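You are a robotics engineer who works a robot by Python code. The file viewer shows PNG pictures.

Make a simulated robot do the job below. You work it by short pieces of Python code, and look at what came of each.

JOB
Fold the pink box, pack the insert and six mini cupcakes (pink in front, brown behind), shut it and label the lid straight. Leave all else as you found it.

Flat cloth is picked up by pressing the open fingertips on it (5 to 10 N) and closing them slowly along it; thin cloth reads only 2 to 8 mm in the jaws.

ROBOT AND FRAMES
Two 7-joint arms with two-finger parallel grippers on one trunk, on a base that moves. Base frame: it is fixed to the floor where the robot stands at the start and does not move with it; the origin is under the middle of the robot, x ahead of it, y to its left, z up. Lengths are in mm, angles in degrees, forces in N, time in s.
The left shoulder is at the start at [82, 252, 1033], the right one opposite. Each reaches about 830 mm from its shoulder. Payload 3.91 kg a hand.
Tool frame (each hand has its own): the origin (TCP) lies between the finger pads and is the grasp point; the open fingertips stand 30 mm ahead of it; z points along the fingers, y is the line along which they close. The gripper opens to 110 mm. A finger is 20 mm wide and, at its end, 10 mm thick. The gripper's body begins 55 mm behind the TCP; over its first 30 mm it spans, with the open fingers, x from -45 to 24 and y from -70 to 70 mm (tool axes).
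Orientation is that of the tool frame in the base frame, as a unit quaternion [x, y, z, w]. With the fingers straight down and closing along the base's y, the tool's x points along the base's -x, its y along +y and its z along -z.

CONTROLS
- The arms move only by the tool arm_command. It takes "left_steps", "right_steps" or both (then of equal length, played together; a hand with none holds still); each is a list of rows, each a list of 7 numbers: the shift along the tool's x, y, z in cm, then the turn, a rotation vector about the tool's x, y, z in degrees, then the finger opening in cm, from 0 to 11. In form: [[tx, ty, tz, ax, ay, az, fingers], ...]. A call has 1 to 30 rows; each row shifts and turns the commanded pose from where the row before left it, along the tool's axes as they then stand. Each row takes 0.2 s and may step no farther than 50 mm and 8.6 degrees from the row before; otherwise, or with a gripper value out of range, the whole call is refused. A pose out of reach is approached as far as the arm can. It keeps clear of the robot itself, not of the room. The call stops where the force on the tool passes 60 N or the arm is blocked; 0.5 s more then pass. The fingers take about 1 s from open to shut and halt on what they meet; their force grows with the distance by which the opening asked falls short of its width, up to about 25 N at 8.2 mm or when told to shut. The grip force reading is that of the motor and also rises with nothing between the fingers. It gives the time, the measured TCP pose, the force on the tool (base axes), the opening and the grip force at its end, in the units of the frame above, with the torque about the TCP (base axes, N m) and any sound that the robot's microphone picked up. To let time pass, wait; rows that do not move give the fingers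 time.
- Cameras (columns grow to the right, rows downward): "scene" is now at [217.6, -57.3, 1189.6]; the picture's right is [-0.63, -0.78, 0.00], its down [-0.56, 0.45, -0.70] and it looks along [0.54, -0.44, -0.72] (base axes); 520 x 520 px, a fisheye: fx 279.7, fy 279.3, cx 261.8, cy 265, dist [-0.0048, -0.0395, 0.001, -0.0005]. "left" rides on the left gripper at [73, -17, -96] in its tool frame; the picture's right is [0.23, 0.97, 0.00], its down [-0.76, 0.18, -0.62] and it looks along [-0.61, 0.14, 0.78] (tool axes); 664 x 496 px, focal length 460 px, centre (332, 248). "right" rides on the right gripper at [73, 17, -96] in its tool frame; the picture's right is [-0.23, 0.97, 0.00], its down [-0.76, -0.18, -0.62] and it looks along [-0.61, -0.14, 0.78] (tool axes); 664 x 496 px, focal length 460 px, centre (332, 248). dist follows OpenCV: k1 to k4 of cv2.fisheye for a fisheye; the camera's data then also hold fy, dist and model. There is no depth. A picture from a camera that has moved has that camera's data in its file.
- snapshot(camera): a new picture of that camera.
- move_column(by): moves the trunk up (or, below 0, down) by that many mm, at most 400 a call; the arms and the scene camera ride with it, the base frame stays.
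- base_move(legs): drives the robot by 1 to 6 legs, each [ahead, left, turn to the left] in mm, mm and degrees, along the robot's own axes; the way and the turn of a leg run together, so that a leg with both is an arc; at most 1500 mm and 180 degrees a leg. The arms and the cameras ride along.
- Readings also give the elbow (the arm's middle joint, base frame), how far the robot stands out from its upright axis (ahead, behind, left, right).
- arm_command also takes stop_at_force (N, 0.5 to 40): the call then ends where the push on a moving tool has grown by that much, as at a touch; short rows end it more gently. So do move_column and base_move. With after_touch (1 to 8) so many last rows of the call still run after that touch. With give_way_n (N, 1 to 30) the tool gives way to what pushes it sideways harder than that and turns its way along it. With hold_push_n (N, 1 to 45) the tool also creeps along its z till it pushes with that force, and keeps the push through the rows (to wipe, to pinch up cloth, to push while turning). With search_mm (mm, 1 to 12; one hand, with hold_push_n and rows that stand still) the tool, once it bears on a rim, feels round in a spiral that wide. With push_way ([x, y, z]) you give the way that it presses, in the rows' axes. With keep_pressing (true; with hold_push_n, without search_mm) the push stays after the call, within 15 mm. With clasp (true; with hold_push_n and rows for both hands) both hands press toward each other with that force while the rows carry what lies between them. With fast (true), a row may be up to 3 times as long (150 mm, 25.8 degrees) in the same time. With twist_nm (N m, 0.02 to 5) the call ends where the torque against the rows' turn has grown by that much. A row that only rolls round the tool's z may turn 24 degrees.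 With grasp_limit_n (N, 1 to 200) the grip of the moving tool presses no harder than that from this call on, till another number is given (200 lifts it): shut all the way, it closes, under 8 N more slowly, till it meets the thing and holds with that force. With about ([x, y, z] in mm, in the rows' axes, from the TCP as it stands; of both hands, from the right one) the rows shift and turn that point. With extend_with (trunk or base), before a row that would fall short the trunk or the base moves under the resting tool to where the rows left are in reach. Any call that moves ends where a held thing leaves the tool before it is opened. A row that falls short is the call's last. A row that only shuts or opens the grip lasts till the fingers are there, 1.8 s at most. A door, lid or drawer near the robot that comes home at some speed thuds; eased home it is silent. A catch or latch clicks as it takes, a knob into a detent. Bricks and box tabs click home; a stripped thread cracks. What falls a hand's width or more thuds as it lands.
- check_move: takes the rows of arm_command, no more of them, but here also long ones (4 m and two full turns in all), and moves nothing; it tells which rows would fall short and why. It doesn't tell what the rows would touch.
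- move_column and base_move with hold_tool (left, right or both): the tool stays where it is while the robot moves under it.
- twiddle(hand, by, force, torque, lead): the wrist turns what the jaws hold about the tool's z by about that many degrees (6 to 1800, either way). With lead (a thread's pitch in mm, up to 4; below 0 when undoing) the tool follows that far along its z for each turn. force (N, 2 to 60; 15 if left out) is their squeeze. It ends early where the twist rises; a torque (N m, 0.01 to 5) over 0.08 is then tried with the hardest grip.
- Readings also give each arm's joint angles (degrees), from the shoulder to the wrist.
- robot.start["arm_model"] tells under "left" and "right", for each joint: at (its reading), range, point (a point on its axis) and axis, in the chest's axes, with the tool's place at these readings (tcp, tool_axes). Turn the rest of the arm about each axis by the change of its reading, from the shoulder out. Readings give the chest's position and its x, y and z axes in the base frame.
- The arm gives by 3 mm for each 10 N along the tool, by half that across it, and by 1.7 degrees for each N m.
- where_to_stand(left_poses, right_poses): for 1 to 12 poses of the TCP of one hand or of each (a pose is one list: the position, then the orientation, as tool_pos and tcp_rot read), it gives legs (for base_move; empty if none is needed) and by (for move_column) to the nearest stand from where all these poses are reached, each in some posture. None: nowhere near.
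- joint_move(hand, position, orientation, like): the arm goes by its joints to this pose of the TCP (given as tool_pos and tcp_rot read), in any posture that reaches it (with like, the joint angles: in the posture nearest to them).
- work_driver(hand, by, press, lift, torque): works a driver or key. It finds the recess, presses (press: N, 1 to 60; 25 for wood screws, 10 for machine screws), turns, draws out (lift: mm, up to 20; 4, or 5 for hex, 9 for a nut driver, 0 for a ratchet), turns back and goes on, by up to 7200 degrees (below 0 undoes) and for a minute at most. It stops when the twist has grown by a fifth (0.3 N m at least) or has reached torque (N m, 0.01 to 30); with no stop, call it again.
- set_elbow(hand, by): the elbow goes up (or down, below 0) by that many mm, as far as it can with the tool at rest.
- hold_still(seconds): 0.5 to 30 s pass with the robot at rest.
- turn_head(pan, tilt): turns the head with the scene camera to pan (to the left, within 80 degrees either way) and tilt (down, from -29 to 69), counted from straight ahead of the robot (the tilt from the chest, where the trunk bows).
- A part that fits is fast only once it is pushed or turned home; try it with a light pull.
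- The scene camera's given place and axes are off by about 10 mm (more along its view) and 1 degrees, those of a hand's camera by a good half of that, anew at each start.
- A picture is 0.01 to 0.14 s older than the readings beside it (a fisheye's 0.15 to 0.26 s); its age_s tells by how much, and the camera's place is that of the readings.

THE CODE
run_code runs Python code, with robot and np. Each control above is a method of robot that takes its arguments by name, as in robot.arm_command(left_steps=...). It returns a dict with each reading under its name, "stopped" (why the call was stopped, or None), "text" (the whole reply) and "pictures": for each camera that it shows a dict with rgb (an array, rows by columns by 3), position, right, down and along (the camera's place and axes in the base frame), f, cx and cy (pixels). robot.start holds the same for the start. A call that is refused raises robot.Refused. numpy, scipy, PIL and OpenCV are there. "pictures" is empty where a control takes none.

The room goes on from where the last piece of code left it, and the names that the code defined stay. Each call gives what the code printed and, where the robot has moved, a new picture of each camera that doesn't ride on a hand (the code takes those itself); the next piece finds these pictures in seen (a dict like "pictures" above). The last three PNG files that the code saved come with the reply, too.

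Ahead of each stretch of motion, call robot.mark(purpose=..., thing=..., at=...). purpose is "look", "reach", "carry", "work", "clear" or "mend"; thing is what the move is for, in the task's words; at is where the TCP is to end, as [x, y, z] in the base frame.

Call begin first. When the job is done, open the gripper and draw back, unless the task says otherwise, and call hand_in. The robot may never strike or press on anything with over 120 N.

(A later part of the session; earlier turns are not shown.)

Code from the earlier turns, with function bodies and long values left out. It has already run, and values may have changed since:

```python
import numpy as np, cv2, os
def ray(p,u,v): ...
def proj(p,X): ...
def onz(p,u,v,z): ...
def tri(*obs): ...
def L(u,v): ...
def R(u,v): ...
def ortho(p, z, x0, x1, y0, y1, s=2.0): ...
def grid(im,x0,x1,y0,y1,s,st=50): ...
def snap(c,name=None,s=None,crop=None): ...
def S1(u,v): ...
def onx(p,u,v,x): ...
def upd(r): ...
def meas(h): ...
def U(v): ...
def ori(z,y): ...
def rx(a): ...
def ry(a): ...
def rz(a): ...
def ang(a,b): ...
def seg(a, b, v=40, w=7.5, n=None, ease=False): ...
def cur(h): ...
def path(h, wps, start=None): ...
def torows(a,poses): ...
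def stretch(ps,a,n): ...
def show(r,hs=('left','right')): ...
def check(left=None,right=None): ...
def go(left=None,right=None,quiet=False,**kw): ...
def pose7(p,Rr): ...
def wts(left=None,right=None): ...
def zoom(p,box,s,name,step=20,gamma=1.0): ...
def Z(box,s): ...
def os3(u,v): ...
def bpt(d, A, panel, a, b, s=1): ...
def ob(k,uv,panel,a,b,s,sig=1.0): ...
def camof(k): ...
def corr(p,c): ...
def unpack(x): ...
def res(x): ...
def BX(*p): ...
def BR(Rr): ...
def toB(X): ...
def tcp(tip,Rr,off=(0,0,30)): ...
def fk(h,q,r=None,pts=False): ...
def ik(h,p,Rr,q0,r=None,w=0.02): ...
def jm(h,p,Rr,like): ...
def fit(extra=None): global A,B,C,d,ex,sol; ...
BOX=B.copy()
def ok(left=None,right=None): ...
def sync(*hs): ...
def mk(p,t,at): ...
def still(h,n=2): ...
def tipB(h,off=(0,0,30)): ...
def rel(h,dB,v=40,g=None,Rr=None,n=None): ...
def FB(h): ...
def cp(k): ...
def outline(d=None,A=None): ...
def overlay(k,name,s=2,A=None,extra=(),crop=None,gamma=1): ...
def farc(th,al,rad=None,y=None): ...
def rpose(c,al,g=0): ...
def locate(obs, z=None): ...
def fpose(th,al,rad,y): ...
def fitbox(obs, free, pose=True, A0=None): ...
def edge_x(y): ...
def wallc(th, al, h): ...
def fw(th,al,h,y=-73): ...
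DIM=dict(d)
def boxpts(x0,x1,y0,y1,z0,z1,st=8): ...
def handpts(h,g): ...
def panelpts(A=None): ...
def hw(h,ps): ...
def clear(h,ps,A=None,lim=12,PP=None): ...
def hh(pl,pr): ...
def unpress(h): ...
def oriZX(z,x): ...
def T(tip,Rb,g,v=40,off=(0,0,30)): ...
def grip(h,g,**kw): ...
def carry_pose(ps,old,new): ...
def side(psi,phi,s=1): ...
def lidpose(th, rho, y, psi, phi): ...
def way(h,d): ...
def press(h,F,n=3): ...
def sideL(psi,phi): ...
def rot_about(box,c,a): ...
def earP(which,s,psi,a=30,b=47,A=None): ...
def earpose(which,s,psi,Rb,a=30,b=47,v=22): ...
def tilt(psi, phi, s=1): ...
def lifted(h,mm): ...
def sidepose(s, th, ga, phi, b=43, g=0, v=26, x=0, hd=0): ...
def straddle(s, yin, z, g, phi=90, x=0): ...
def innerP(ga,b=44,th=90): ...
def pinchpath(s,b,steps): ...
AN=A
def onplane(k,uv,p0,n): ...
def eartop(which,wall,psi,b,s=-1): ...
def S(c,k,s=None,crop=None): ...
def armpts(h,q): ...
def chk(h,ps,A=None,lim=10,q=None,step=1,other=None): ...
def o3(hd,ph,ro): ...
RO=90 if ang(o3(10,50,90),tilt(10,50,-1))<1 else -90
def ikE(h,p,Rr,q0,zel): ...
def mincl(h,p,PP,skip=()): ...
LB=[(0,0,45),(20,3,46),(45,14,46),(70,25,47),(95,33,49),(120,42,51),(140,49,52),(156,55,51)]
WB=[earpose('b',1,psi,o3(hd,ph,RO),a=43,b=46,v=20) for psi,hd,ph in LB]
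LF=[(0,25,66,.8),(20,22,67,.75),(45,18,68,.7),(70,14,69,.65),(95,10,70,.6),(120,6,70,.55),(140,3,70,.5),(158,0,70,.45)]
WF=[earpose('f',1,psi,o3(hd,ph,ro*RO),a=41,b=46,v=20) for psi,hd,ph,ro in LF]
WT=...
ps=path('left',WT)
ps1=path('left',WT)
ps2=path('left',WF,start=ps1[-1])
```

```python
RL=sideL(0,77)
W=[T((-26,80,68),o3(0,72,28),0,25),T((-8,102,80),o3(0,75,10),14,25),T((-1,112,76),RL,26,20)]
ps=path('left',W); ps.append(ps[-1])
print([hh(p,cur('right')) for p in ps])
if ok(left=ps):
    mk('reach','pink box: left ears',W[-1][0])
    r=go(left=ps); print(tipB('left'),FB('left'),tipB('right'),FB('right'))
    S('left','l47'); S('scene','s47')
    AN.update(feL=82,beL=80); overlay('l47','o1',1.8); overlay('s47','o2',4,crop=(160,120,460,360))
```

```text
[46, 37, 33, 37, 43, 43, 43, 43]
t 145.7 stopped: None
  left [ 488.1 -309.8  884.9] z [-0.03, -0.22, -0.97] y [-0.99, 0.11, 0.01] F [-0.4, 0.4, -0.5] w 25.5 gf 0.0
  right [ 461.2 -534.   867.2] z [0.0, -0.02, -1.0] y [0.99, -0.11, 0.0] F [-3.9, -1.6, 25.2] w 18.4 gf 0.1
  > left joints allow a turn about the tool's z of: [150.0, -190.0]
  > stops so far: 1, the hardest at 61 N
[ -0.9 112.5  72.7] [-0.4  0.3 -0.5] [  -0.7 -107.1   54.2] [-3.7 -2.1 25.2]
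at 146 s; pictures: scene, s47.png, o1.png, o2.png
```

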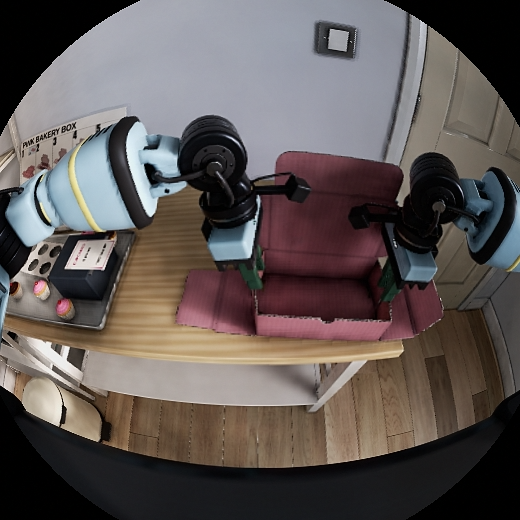

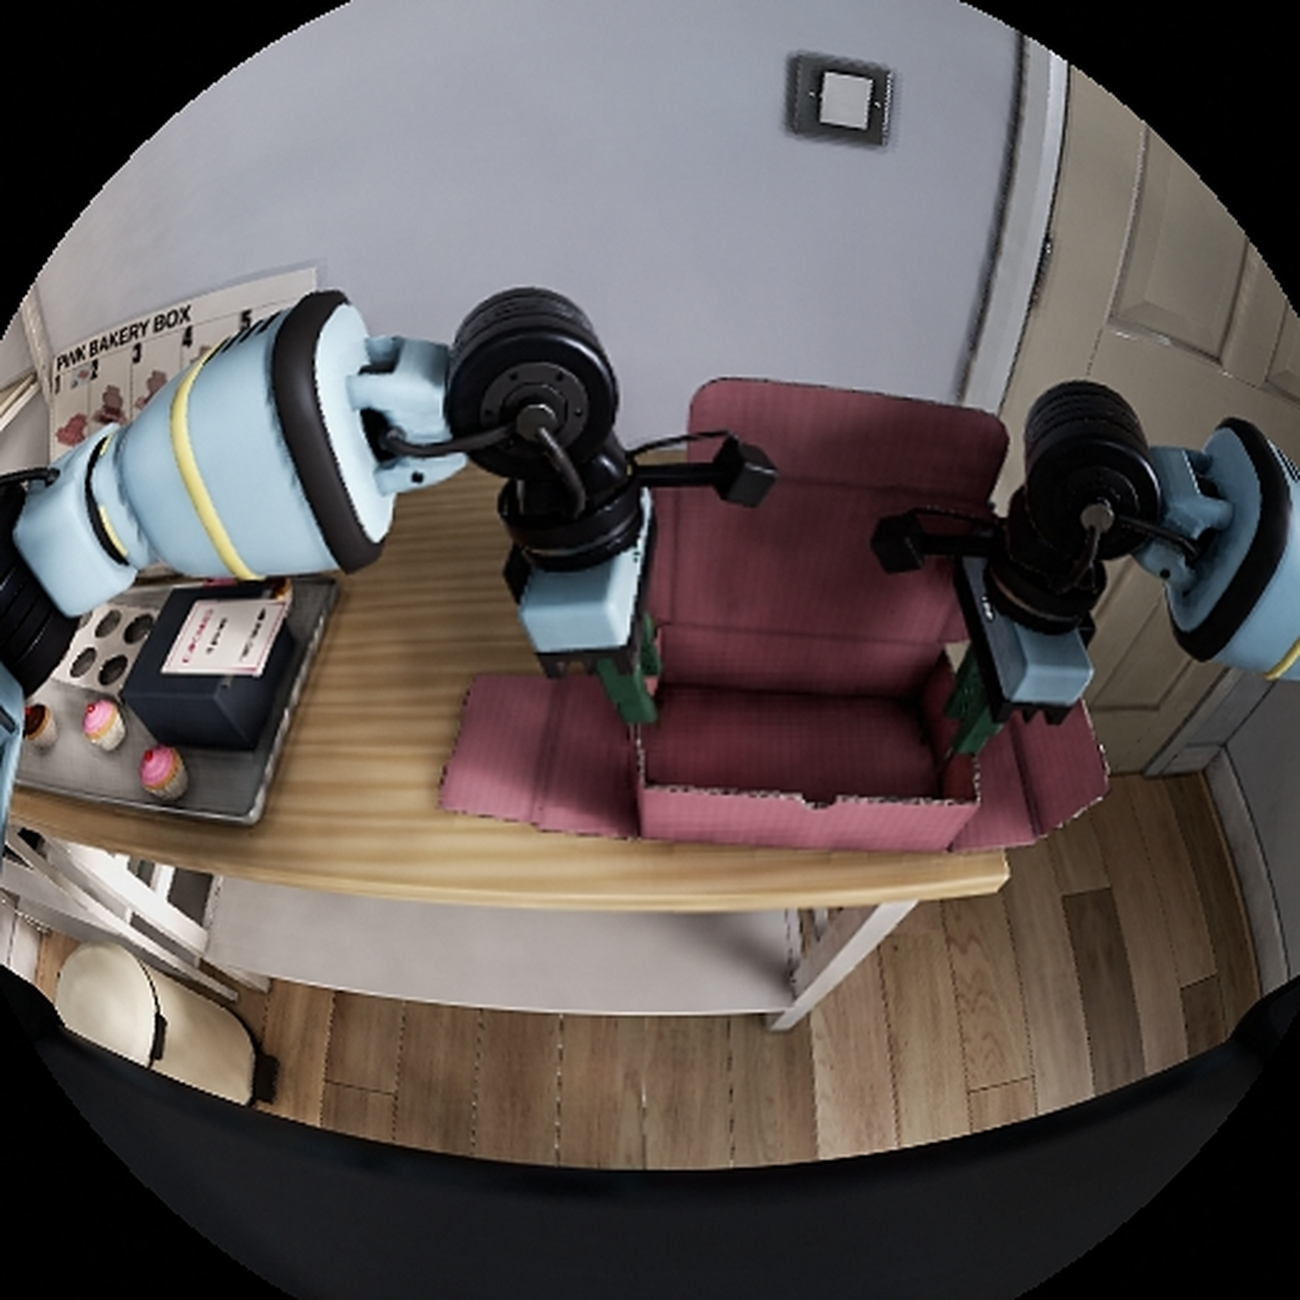

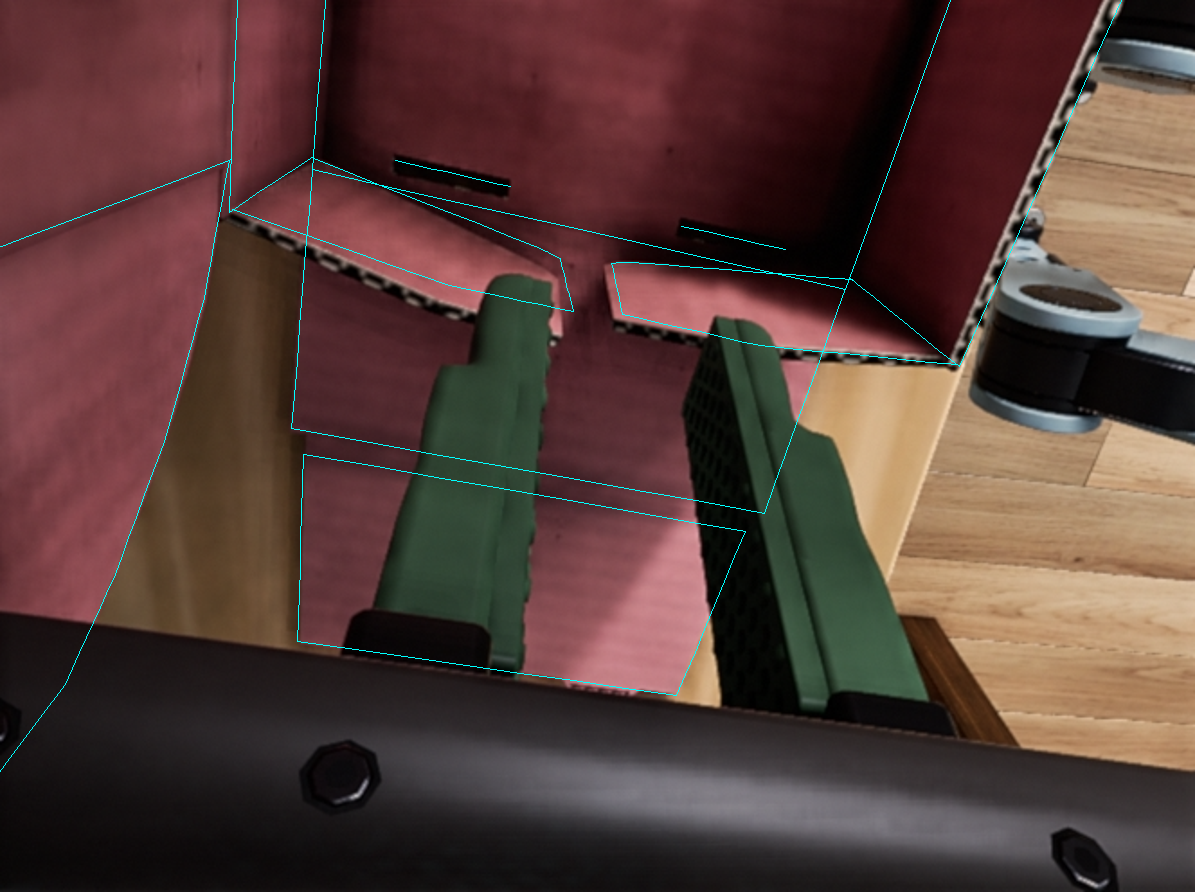

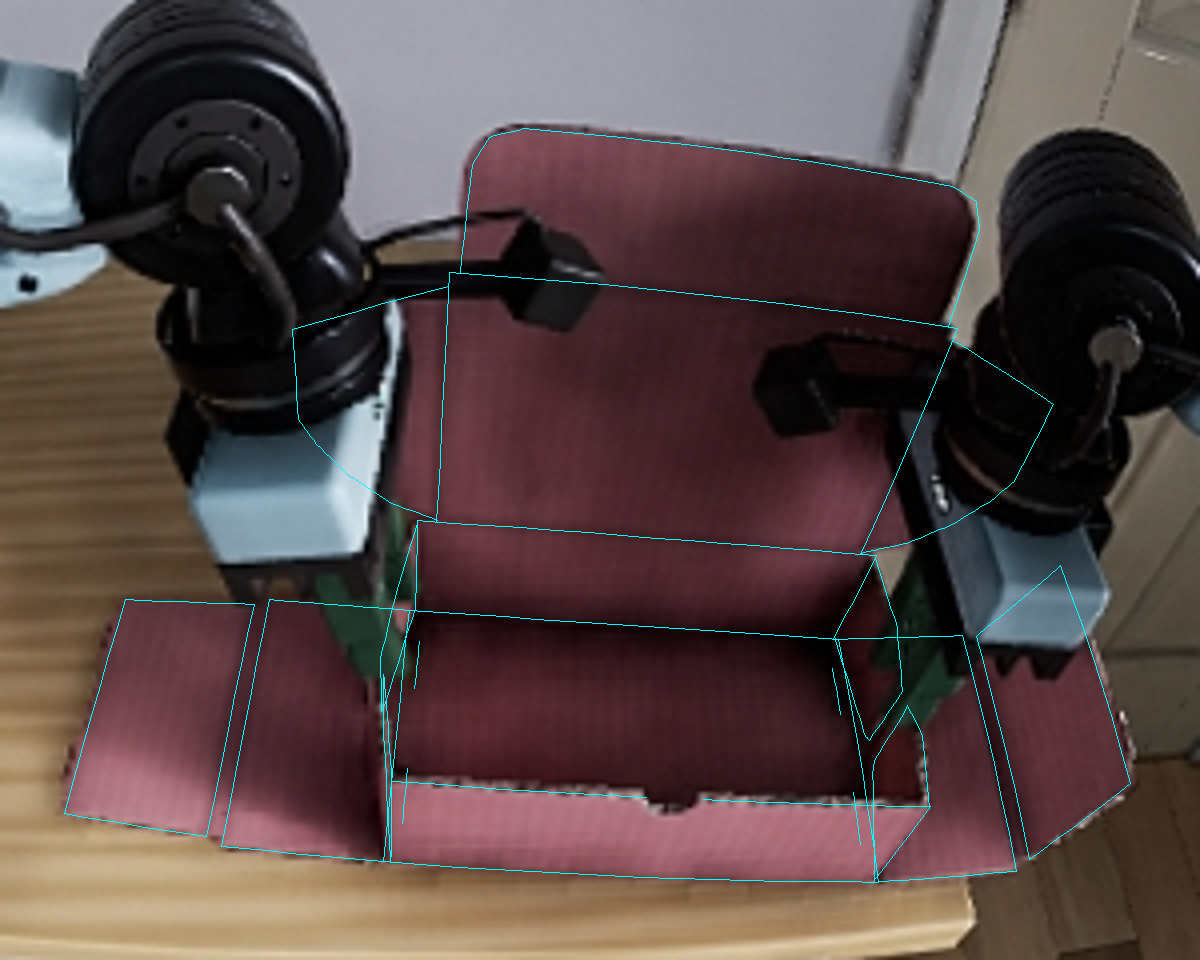

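```python
AN.update(feL=81,beL=75)
sync('left')
W=[T((-1.5,115,62),RL,22,12),T((-1.5,115,51),RL,22,5)]
ps=path('left',W); ps.append(ps[-1])
if ok(left=ps):
    mk('work','pink box: hold the walls upright by the left ears',W[-1][0])
    r=go(left=ps); print(tipB('left'),FB('left'),tipB('right'),FB('right'))
    S('left','l48')
```

```text
t 146.7 stopped: None
  left [ 487.4 -308.6  868.9] z [-0.03, -0.23, -0.97] y [-0.99, 0.12, -0.0] F [-1.0, -0.7, 9.0] w 21.9 gf 0.2
  right [ 461.6 -534.2  865.8] z [0.0, -0.02, -1.0] y [0.99, -0.11, 0.01] F [-1.7, -1.0, 24.0] w 17.6 gf 0.0
  > left joints allow a turn about the tool's z of: [150.0, -190.0]
  > stops so far: 1, the hardest at 61 N
[ -1.7 113.4  56.7] [-0.9 -0.8  9. ] [  -0.2 -107.3   52.8] [-1.6 -1.2 24. ]
at 147 s; pictures: scene, l48.png
```

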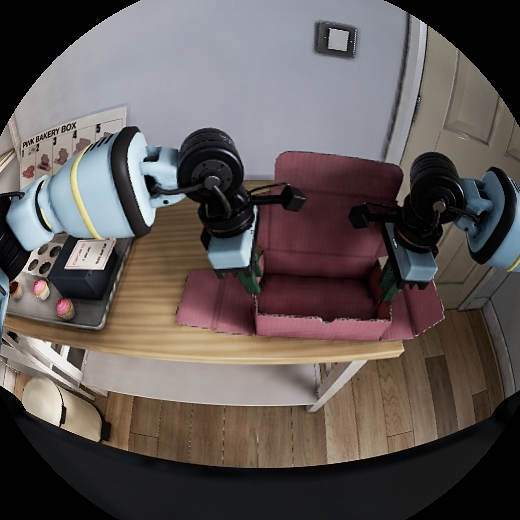

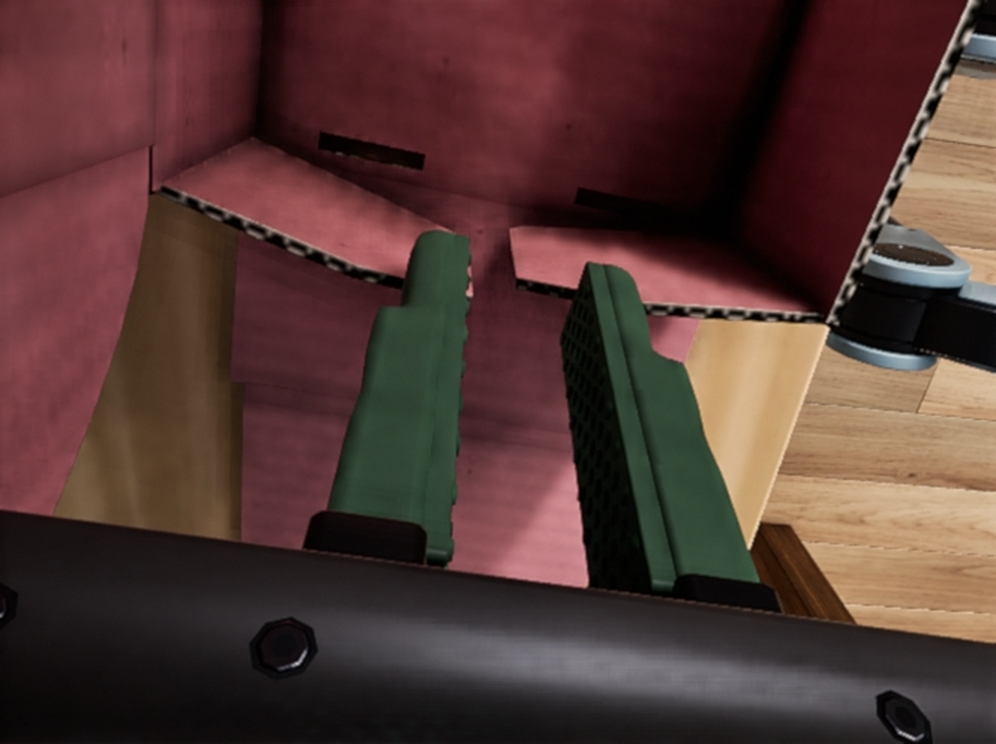

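```python
lifted('right',12)
Rr_=meas('right')[1]; Rb_=rz(-BOX[3])*Rr_
def hold(h,dB,g):
    a=cur(h); return (a[0]+rz(BOX[3]).apply(dB),a[1],g)
pr=[T((0,-106,46),Rb_,22)[:3],T((0,-103,51),Rb_,22)[:3],T((0,-100,56),Rb_,22)[:3],T((0,-99,60),Rb_,22)[:3],T((0,-100,76),Rb_,22)[:3]]
def o3R(hd,ph,ro): return side(hd,ph)*rz(ro)
print(ang(o3R(0,60,-90),tilt(0,60,1)),ang(o3R(0,60,90),tilt(0,60,1)))
WR=[T((-6,-108,112),o3R(0,88,-15),14,35),T((-6,-140,140),o3R(0,78,-48),0,35),T((0,-185,138),o3R(0,64,-90),0,35)]
pr=pr+path('right',WR,start=pr[-1])
pl=[hold('left',(0,0,-1),22),hold('left',(0,0,-2),22),hold('left',(0.5,0,-3),26),hold('left',(1,0,-3),31),hold('left',(1,0,-3.5),31)]
pl=pl+[pl[-1]]*(len(pr)-len(pl))
chk('right',pr,{**AN,'outR':45},lim=8,step=2,other=pl[-1])
```

```text
2.337220820581771e-14 180.0
0 [  -0. -106.   46.] {'fing-feR': 2, 'fing-beR': 1, 'body-lidR': 2, 'body-tuckR': 5, 'body-flR': 2} zmin 46 q [126, 48, -91, 114, -89, 91, -20] 0.0 elb [297, -791, 1047] wr [461, -530, 1049] ('hh', 36)
2 [   0. -100.   56.] {'fing-feR': 2, 'fing-beR': 3, 'body-lidR': 2, 'body-tuckR': 2, 'body-flR': 1} zmin 56 q [127, 47, -90, 114, -88, 92, -19] 0.0 elb [301, -787, 1051] wr [462, -524, 1059] ('hh', 27)
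4 [   0. -100.   76.] {'body-lidR': 2, 'body-tuckR': 2, 'body-flR': 1} zmin 76 q [129, 47, -89, 113, -85, 94, -19] 0.0 elb [301, -787, 1060] wr [462, -524, 1079] ('hh', 23)
6 [  -6. -108.  112.] {'body-lidR': 2, 'body-tuckR': 1, 'body-flR': 4} zmin 112 q [131, 50, -85, 114, -81, 96, -36] 0.0 elb [288, -798, 1070] wr [455, -542, 1115] ('hh', 59)
8 [  -6. -121.  123.] {'fing-innR': 3} zmin 121 q [130, 54, -83, 114, -79, 94, -52] 0.0 elb [270, -814, 1067] wr [449, -570, 1125] ('hh', 86)
10 [  -6. -134.  134.] {} zmin 132 q [130, 57, -80, 114, -76, 93, -68] 0.0 elb [253, -827, 1063] wr [447, -598, 1134] ('hh', 119)
12 [  -5. -147.  140.] {} zmin 136 q [128, 61, -78, 114, -74, 91, -86] 0.0 elb [234, -840, 1057] wr [443, -628, 1136] ('hh', 141)
14 [  -2. -162.  139.] {} zmin 135 q [126, 66, -76, 113, -72, 88, -105] 0.0 elb [212, -853, 1050] wr [440, -660, 1130] ('hh', 161)
16 [  -1. -177.  138.] {} zmin 134 q [123, 69, -74, 111, -69, 86, -124] 0.0 elb [194, -861, 1043] wr [440, -692, 1123] ('hh', 187)
at 147 s; pictures: none, as the robot has not moved
```

```python
pr=pr[:5]
WR=[T((-6,-106,122),o3R(0,88,-15),14,35),T((-6,-138,144),o3R(0,78,-48),0,35),T((0,-185,136),o3R(0,64,-90),0,35)]
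pr=pr+path('right',WR,start=pr[-1]); pl=pl[:5]+[pl[4]]*(len(pr)-5)
if ok(left=pl,right=pr):
    mk('reach','pink box: right side wall',WR[-1][0])
    r=go(left=pl,right=pr); print(tipB('left'),FB('left'),tipB('right'),FB('right'))
    S('left','l49'); S('right','r49'); S('scene','s49',4,(180,120,480,360))
```

```text
t 151.0 stopped: None
  left [ 488.5 -308.1  870.3] z [-0.02, -0.23, -0.97] y [-0.99, 0.12, -0.01] F [-2.4, 3.8, 18.7] w 28.7 gf 0.1
  right [ 449.6 -627.4  946.5] z [0.05, 0.44, -0.9] y [0.11, 0.89, 0.45] F [0.4, -0.6, -0.2] w 0.0 gf 19.3
  > left joints allow a turn about the tool's z of: [150.0, -190.0]
  > right joints allow a turn about the tool's z of: [310.0, -40.0]
  > stops so far: 1, the hardest at 61 N
[ -0.5 114.   58.1] [-2.8  3.5 18.7] [  -1.5 -187.4  136.6] [ 0.5 -0.5 -0.2]
at 151 s; pictures: scene, l49.png, r49.png, s49.png
```

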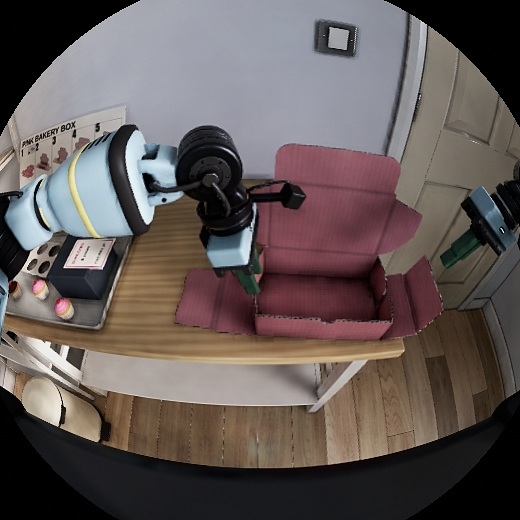

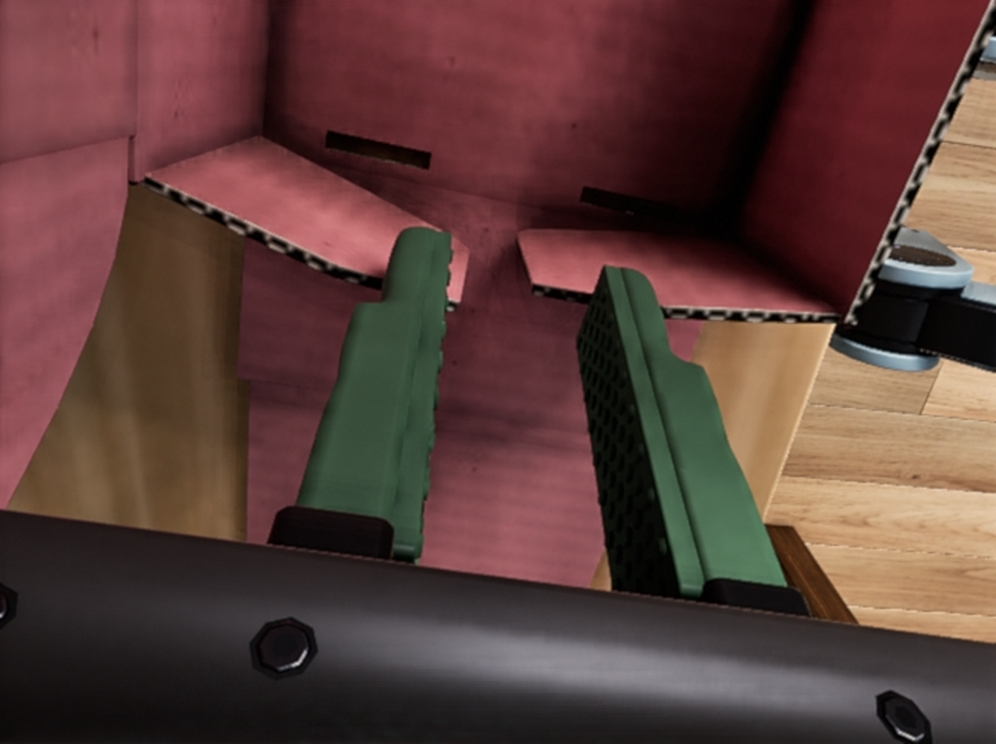

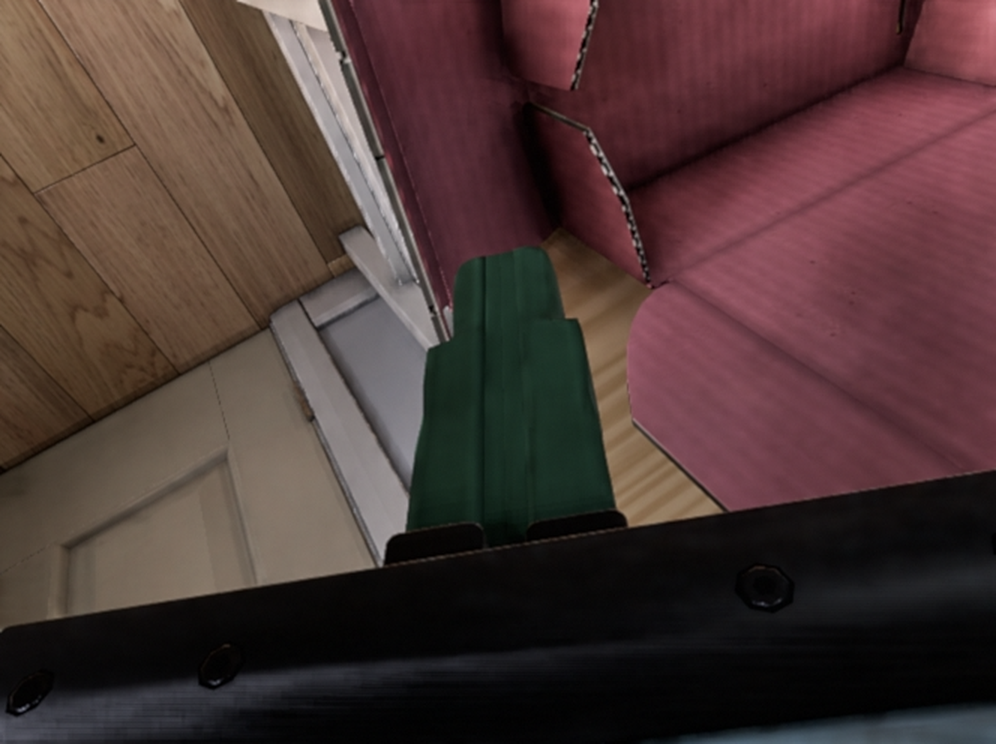

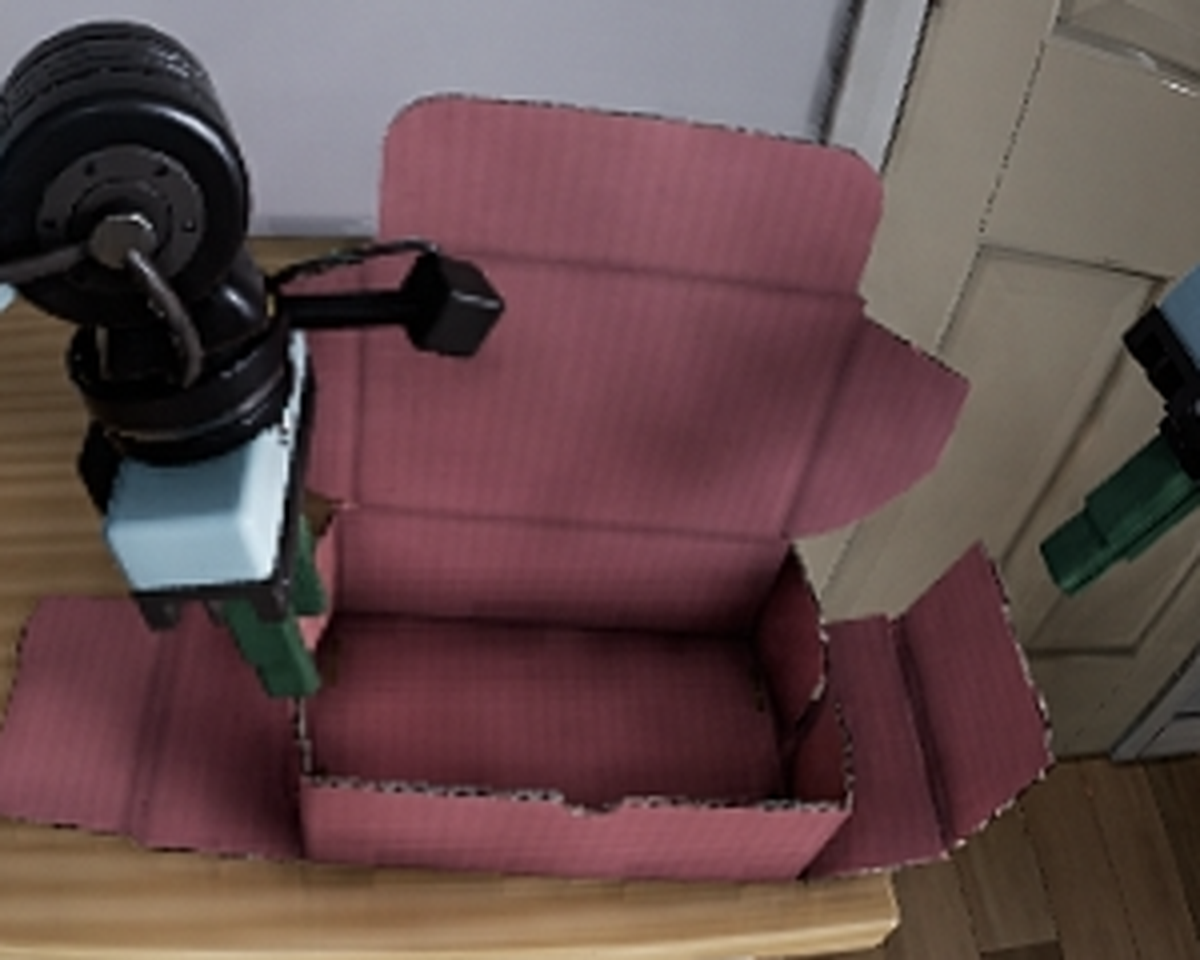

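```python
def sc(u,v,crop=(180,120),s=4): return (u/s+crop[0]-.5,v/s+crop[1]-.5)
def hc(u,v,s=1.5): return ((u+.5)/s-.5,(v+.5)/s-.5)
obs=[('l49',hc(327,139),'base','sa+sl','sy',1),('l49',hc(430,161),'base','sa-sl','sy',1),('l49',hc(582,194),'base','-sa+sl','sy',1),
('l49',hc(146,178),'be',64,0,1),('l49',hc(457,305),'be','Ee','E',1),('l49',hc(533,290),'fe','Ee','E',1),('l49',hc(848,320),'front','Hf','We',1),
('r49',hc(588,131),'be','Ee','E',-1),('r49',hc(624,195),'be','Eh','Ec',-1),('r49',hc(649,285),'be',64,0,-1),('r49',hc(574,88),'fe','Ee','E',-1),
('s49',sc(849,806),'front','Hf','We',-1),('s49',sc(303,779),'front','Hf','We',1),('s49',sc(806,879),'base','-D','Ws',-1),
('s49',sc(890,615),'out','Do','Ho',-1),('s49',sc(944,856),'out','-Do','Ho',-1),('s49',sc(979,545),'inn','Di1','Hi',-1),('s49',sc(1053,765),'inn','-Di1','Hi',-1),
('s49',sc(863,300),'lid','Ld','Lw',-1),('s49',sc(792,540),'back','Hb','We',-1)]
b_,A_=fitbox(obs,['front','back','lid','beL','feL','beR','feR','outR','innR'])
```

```text
pose [ 476.6 -427.8   -6.5] {'front': 90.0, 'back': 88.5, 'lid': -1.4, 'beL': 73.3, 'feL': 79.2, 'beR': 82.0, 'feR': 80.8, 'outR': 14.2, 'innR': 30.4} res [ 0.2  0.1 -0.3  0.1  0.2 -0.   0.1 -0.5 -0.4 -0.2  1.1  0.  -0.6  0.2
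 -0.9 -1.8  1.3  4.   1.1 -2.  -0.  -0.   1.2 -1.2  1.9 -0.1 -1.2 -0.9
 -1.2  1.   0.1  0.1  0.1 -0.5  0.2 -0.4  1.  -0.5  0.7 -0.2]
at 151 s; pictures: none, as the robot has not moved
```

```python
BOX[[0,1,3]]=b_; AN.update(A_)
sync('right')
SW=[(14,60,45),(30,60,50),(45,61,56),(60,62,63),(75,64,71),(88,67,80),(90,74,86),(90,81,90)]
WS=[];q=None
for th,ga,ph in SW:
    p,A=sidepose(-1,th,ga,ph,b=44,v=22); WS.append(p); A['beR']=A['feR']=min(90,82+max(0,th-30)*0.3); print(th,ga,end=' '); q=chk('right',[p],A,q=q,lim=8,other=cur('left'))
WA=[T((0,-214,110),tilt(0,54,1),0,30),T((0,-216,68),tilt(0,45,1),0,30)]
chk('right',path('right',WA),lim=10)
```

```text
14 60 0 [   0. -201.   61.] {'fing-innR': 2} zmin 54 q [107, 78, -76, 105, -53, 68, -159] 0.0 elb [144, -880, 1012] wr [436, -782, 1000] ('hh', 249)
30 60 0 [   0. -178.   84.] {'fing-innR': 2} zmin 78 q [112, 75, -76, 109, -59, 70, -148] 0.0 elb [161, -875, 1017] wr [441, -745, 1036] ('hh', 215)
45 61 0 [   0. -152.   99.] {'fing-innR': 2} zmin 94 q [117, 70, -76, 111, -65, 74, -137] 0.0 elb [188, -866, 1023] wr [446, -701, 1065] ('hh', 177)
60 62 0 [  -0. -124.  107.] {'fing-innR': 2} zmin 102 q [121, 64, -77, 113, -71, 78, -127] 0.0 elb [222, -850, 1031] wr [451, -650, 1086] ('hh', 136)
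75 64 0 [  0. -94. 105.] {'fing-innR': 2} zmin 102 q [125, 56, -80, 113, -76, 83, -118] 0.0 elb [262, -824, 1042] wr [458, -592, 1096] ('hh', 91)
88 67 0 [  0. -69.  97.] {'fing-innR': 3} zmin 95 q [128, 47, -83, 112, -81, 88, -110] 0.0 elb [299, -791, 1053] wr [465, -534, 1096] ('hh', 51)
90 74 0 [  0. -63.  90.] {'fing-innR': 3} zmin 89 q [129, 43, -86, 111, -83, 92, -107] 0.0 elb [316, -772, 1058] wr [468, -505, 1092] ('hh', 36)
90 81 0 [ -0. -61.  84.] {'fing-innR': 3} zmin 84 q [130, 40, -88, 110, -84, 94, -106] 0.0 elb [326, -760, 1061] wr [470, -488, 1087] ('hh', 26)
0 [  -2. -201.  123.] {} zmin 118 q [118, 74, -73, 108, -63, 82, -141] 0.0 elb [168, -873, 1031] wr [439, -741, 1094] 
1 [   0. -214.  110.] {} zmin 104 q [115, 77, -73, 106, -59, 79, -148] 0.0 elb [153, -878, 1026] wr [438, -769, 1071] 
2 [   0. -215.   89.] {} zmin 82 q [111, 78, -75, 105, -56, 74, -154] 0.0 elb [144, -880, 1020] wr [436, -783, 1039] 
3 [   0. -216.   68.] {} zmin 61 q [107, 79, -76, 103, -52, 70, -160] 0.0 elb [138, -881, 1014] wr [435, -797, 1007]
at 151 s; pictures: none, as the robot has not moved
```

```python
ps1=path('right',WA); ps2=path('right',WS[:4],start=ps1[-1])
if ok(right=ps1+ps2):
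    mk('work','pink box: raise the right side wall',WS[3][0])
    r=go(right=ps1+ps2); print(tipB('left'),FB('left'),tipB('right'),FB('right'))
    S('right','r50'); S('scene','s50',4,(180,120,480,360))
```

```text
t 153.8 stopped: None
  left [ 488.6 -308.2  870.2] z [-0.02, -0.23, -0.97] y [-0.99, 0.12, -0.0] F [-3.5, 3.2, 19.1] w 29.0 gf 0.0
  right [ 461.1 -564.8  915.9] z [0.05, 0.45, -0.89] y [0.1, 0.89, 0.45] F [1.0, 0.5, 0.6] w 0.0 gf 19.2
  > right joints allow a turn about the tool's z of: [300.0, -40.0]
  > stops so far: 1, the hardest at 61 N
[ -1.5 113.3  58. ] [-3.8  2.8 19.1] [  -0.  -124.3  106.1] [0.9 0.6 0.6]
at 154 s; pictures: scene, r50.png, s50.png
```

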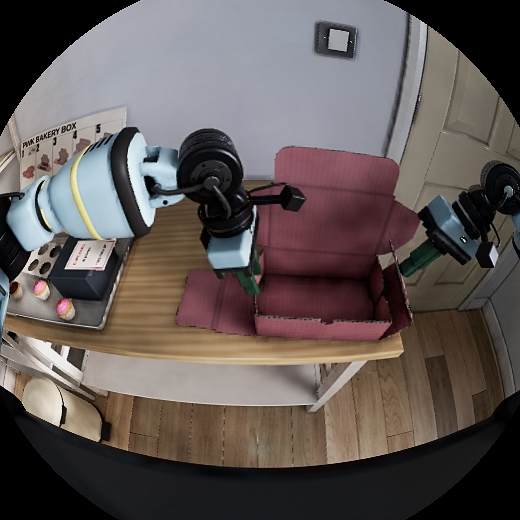

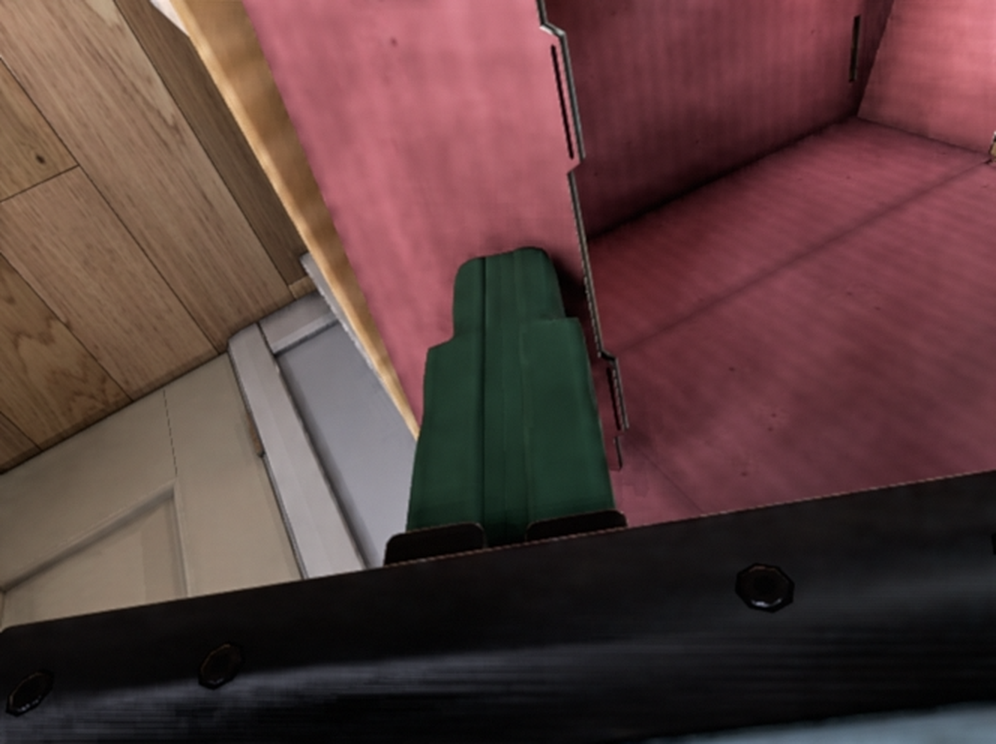

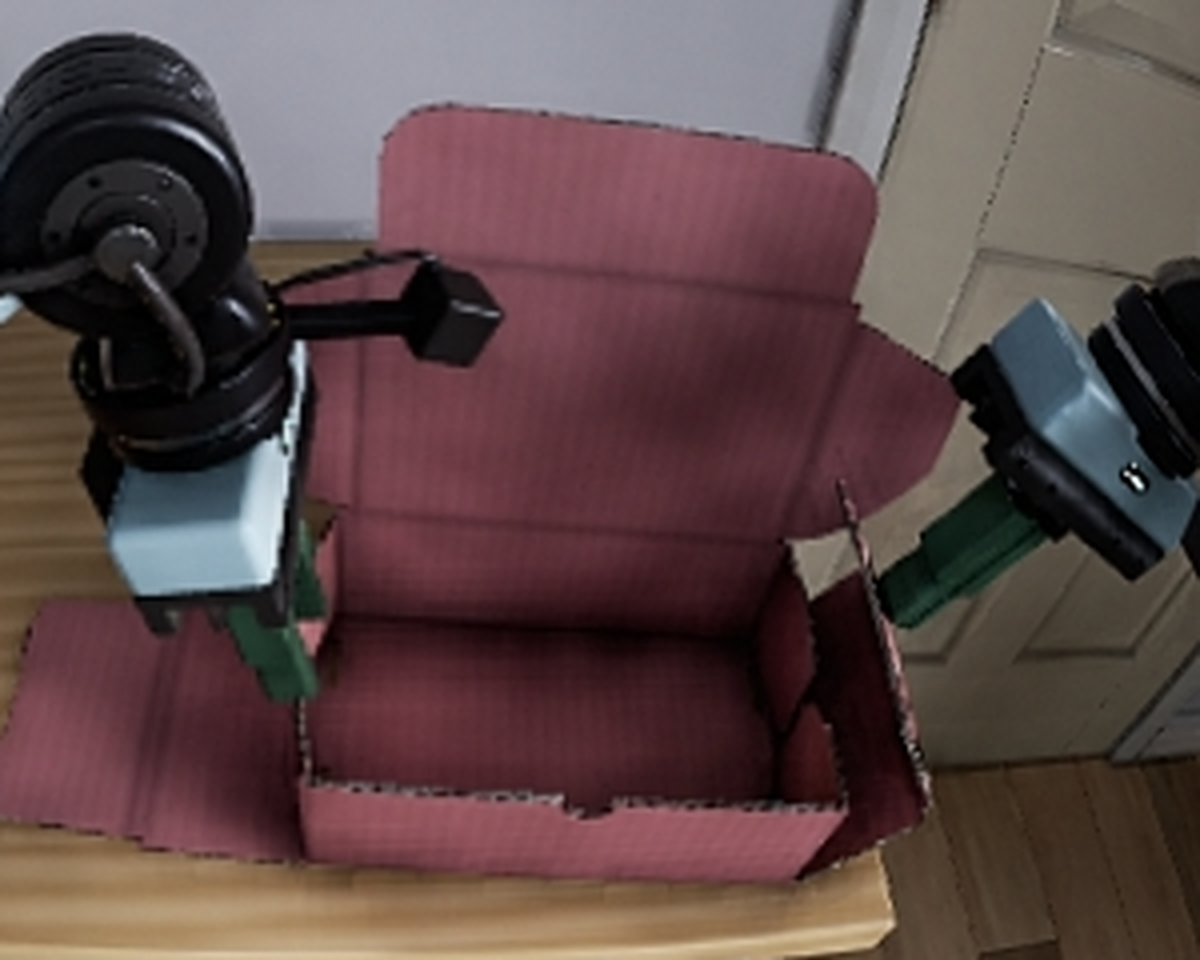

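```python
ps=path('right',[(w[0],w[1],w[2],14) for w in WS[4:]])
if ok(right=ps):
    mk('work','pink box: roll the right side wall over the ears',WS[-1][0])
    r=go(right=ps); print(tipB('left'),FB('left'),tipB('right'),FB('right'))
    S('right','r51'); S('scene','s51',4,(180,120,480,360))
    A={**AN,'outR':90,'strR':40,'innR':41,'beR':90,'feR':90,'back':89}
    overlay('r51','o1',1.8,A); overlay('s51','o2',6,A,crop=(280,200,440,350))
```

```text
t 155.7 stopped: None
  left [ 488.7 -308.1  870.2] z [-0.02, -0.23, -0.97] y [-0.99, 0.12, -0.01] F [-3.6, 3.7, 19.4] w 29.0 gf 0.0
  right [ 470.9 -488.4  898.9] z [0.0, -0.01, -1.0] y [0.11, 0.99, -0.01] F [0.2, -0.3, 1.2] w 0.0 gf 20.0
  > right joints allow a turn about the tool's z of: [280.0, -60.0]
  > stops so far: 1, the hardest at 61 N
[ -1.4 113.4  58. ] [-4.   3.3 19.4] [  1.3 -61.1  85.9] [ 0.2 -0.3  1.2]
at 156 s; pictures: scene, s51.png, o1.png, o2.png
```

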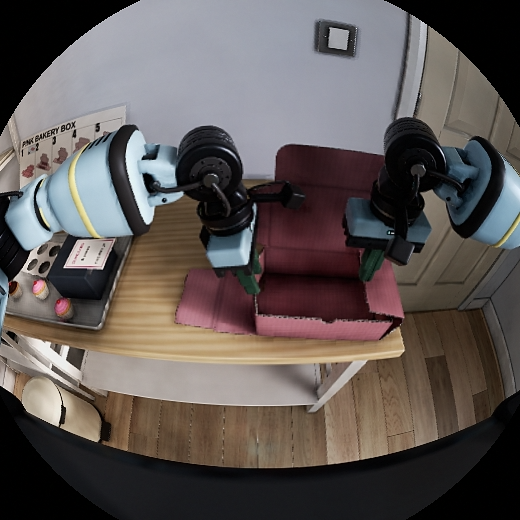

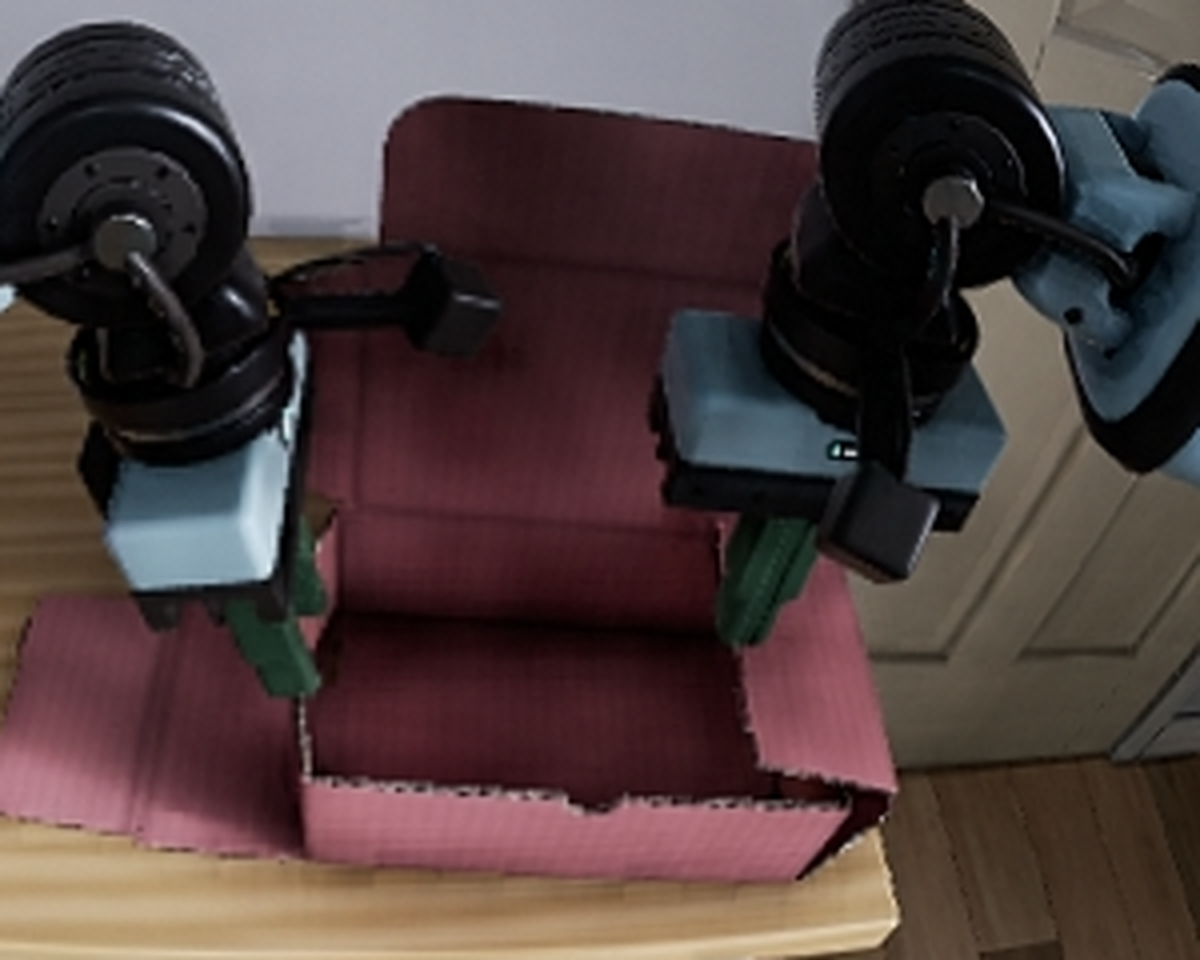

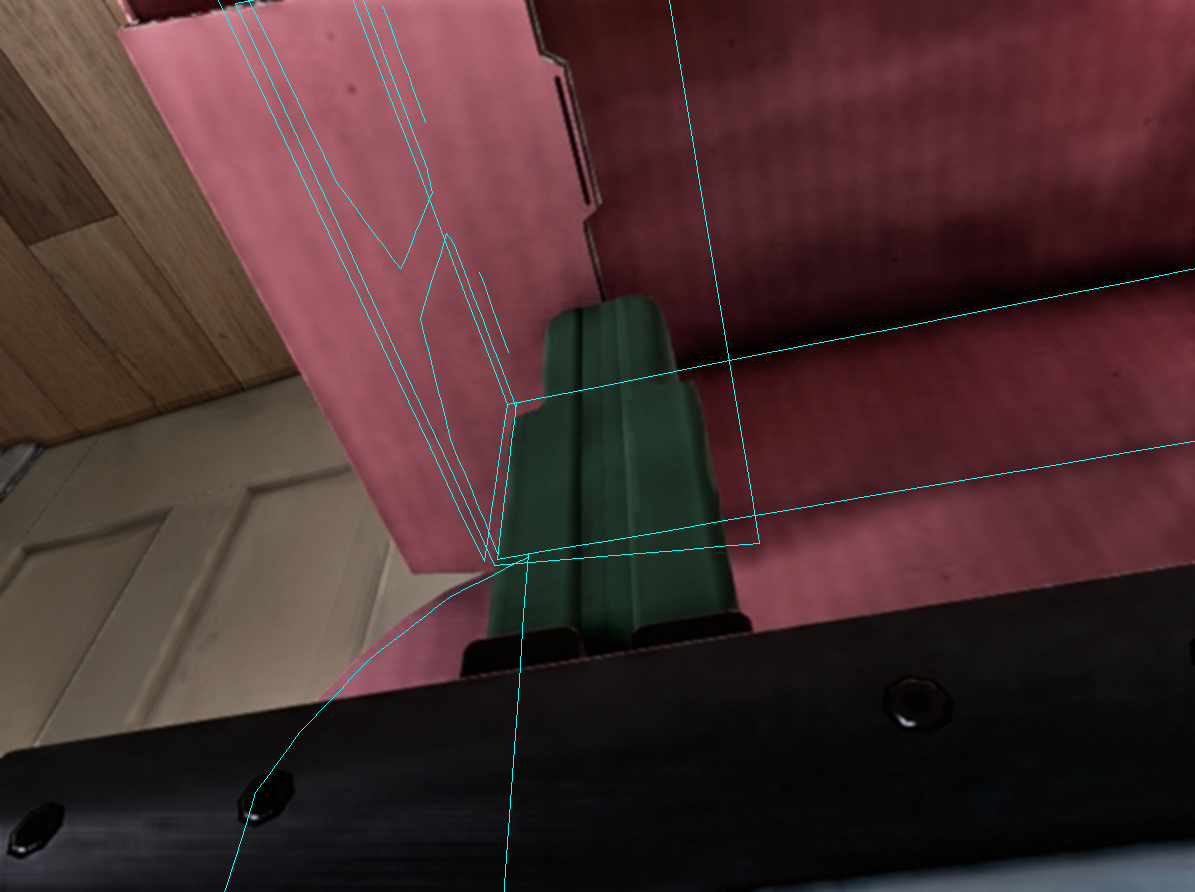

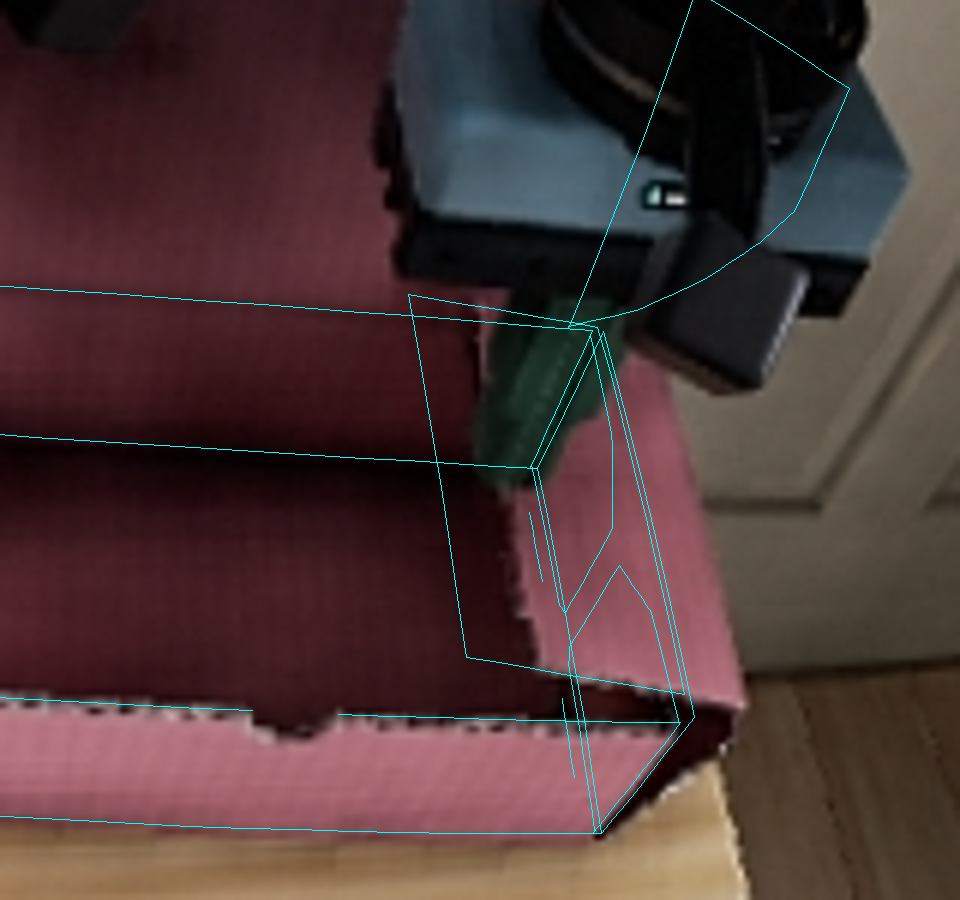

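```python
def zc(u,v): return sc(u,v,(280,200),6)
obs=[('r51',hc(120,30,1.8),'str','-Do',4,-1),('r51',hc(413,573,1.8),'str','Do',4,-1),('r51',hc(587,224,1.8),'inn','-sa+sl+1','Hi',-1),('r51',hc(545,55,1.8),'inn','-sa-sl-1','Hi',-1),
('s51',zc(745,708),'str','-Do',4,-1),('s51',zc(538,665),'inn','-Di1','Hi',-1)]
b_,A_=fitbox(obs,['outR','strR','innR'],pose=False,A0={**AN,'outR':68,'strR':50,'innR':50})
def two(s,Pi,Po,v=16,x=0):
    # inboard and outboard pad tip edges, as (|y|,z)
    d=np.array(Po,float)-Pi; g=np.linalg.norm(d); ph=np.degrees(np.arctan2(d[0],-d[1]))
    return (*straddle(s,Pi[0],Pi[1],g,ph,x),v),(round(g,1),round(ph,1))
def wallpts(th,ga,b,h):
    A={**AN,'outL':th,'strL':ga/2,'innL':ga/2}; t=np.radians(th+ga); t0=np.radians(th)
    Pi=bpt(DIM,A,'inn',0,b,1)+[0,0,-1.5]-1.5*np.array([0,-np.sin(t),np.cos(t)]); Po=bpt(DIM,A,'out',0,h,1)+[0,0,-1.5]-1.5*np.array([0,-np.sin(t0),np.cos(t0)])
    return Pi[1:],Po[1:]
for th,ga,h in [(40,60,58),(55,64,58),(68,70,58),(78,76,57),(90,84,57),(90,105,56),(90,125,46),(90,145,35),(90,162,28),(90,180,25)]:
    Pi,Po=wallpts(th,ga,43,h); print(th,ga,Pi,Po,two(-1,Pi,Po)[1])
```

```text
pose [ 476.6 -427.8   -6.5] {'outR': 74.1, 'strR': 56.8, 'innR': 38.2} res [ -2.6 -13.7   5.9  -0.2   1.3   1.   -2.2  -8.2   0.4   1.5  -0.1  -0.7]
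40 60 [156.9  91.7] [153.5  34.6] (np.float64(57.1), np.float64(-3.4))
55 64 [128.2  99.9] [142.6  45.2] (np.float64(56.6), np.float64(14.8))
68 70 [101.2  98.6] [131.3  51.7] (np.float64(55.7), np.float64(32.7))
78 76 [81.2 91.9] [121.5  53.9] (np.float64(55.3), np.float64(46.7))
90 84 [60.8 78.1] [109.6  55.5] (np.float64(53.8), np.float64(65.2))
90 105 [60.6 61.4] [109.6  54.5] (np.float64(49.6), np.float64(82.0))
90 125 [65.8 46.6] [109.6  44.5] (np.float64(43.9), np.float64(87.2))
90 145 [75.5 34.6] [109.6  33.5] (np.float64(34.2), np.float64(88.2))
90 162 [86.4 27.5] [109.6  26.5] (np.float64(23.3), np.float64(87.6))
90 180 [99.5 23.8] [109.6  23.5] (np.float64(10.1), np.float64(88.4))
at 156 s; pictures: none, as the robot has not moved
```

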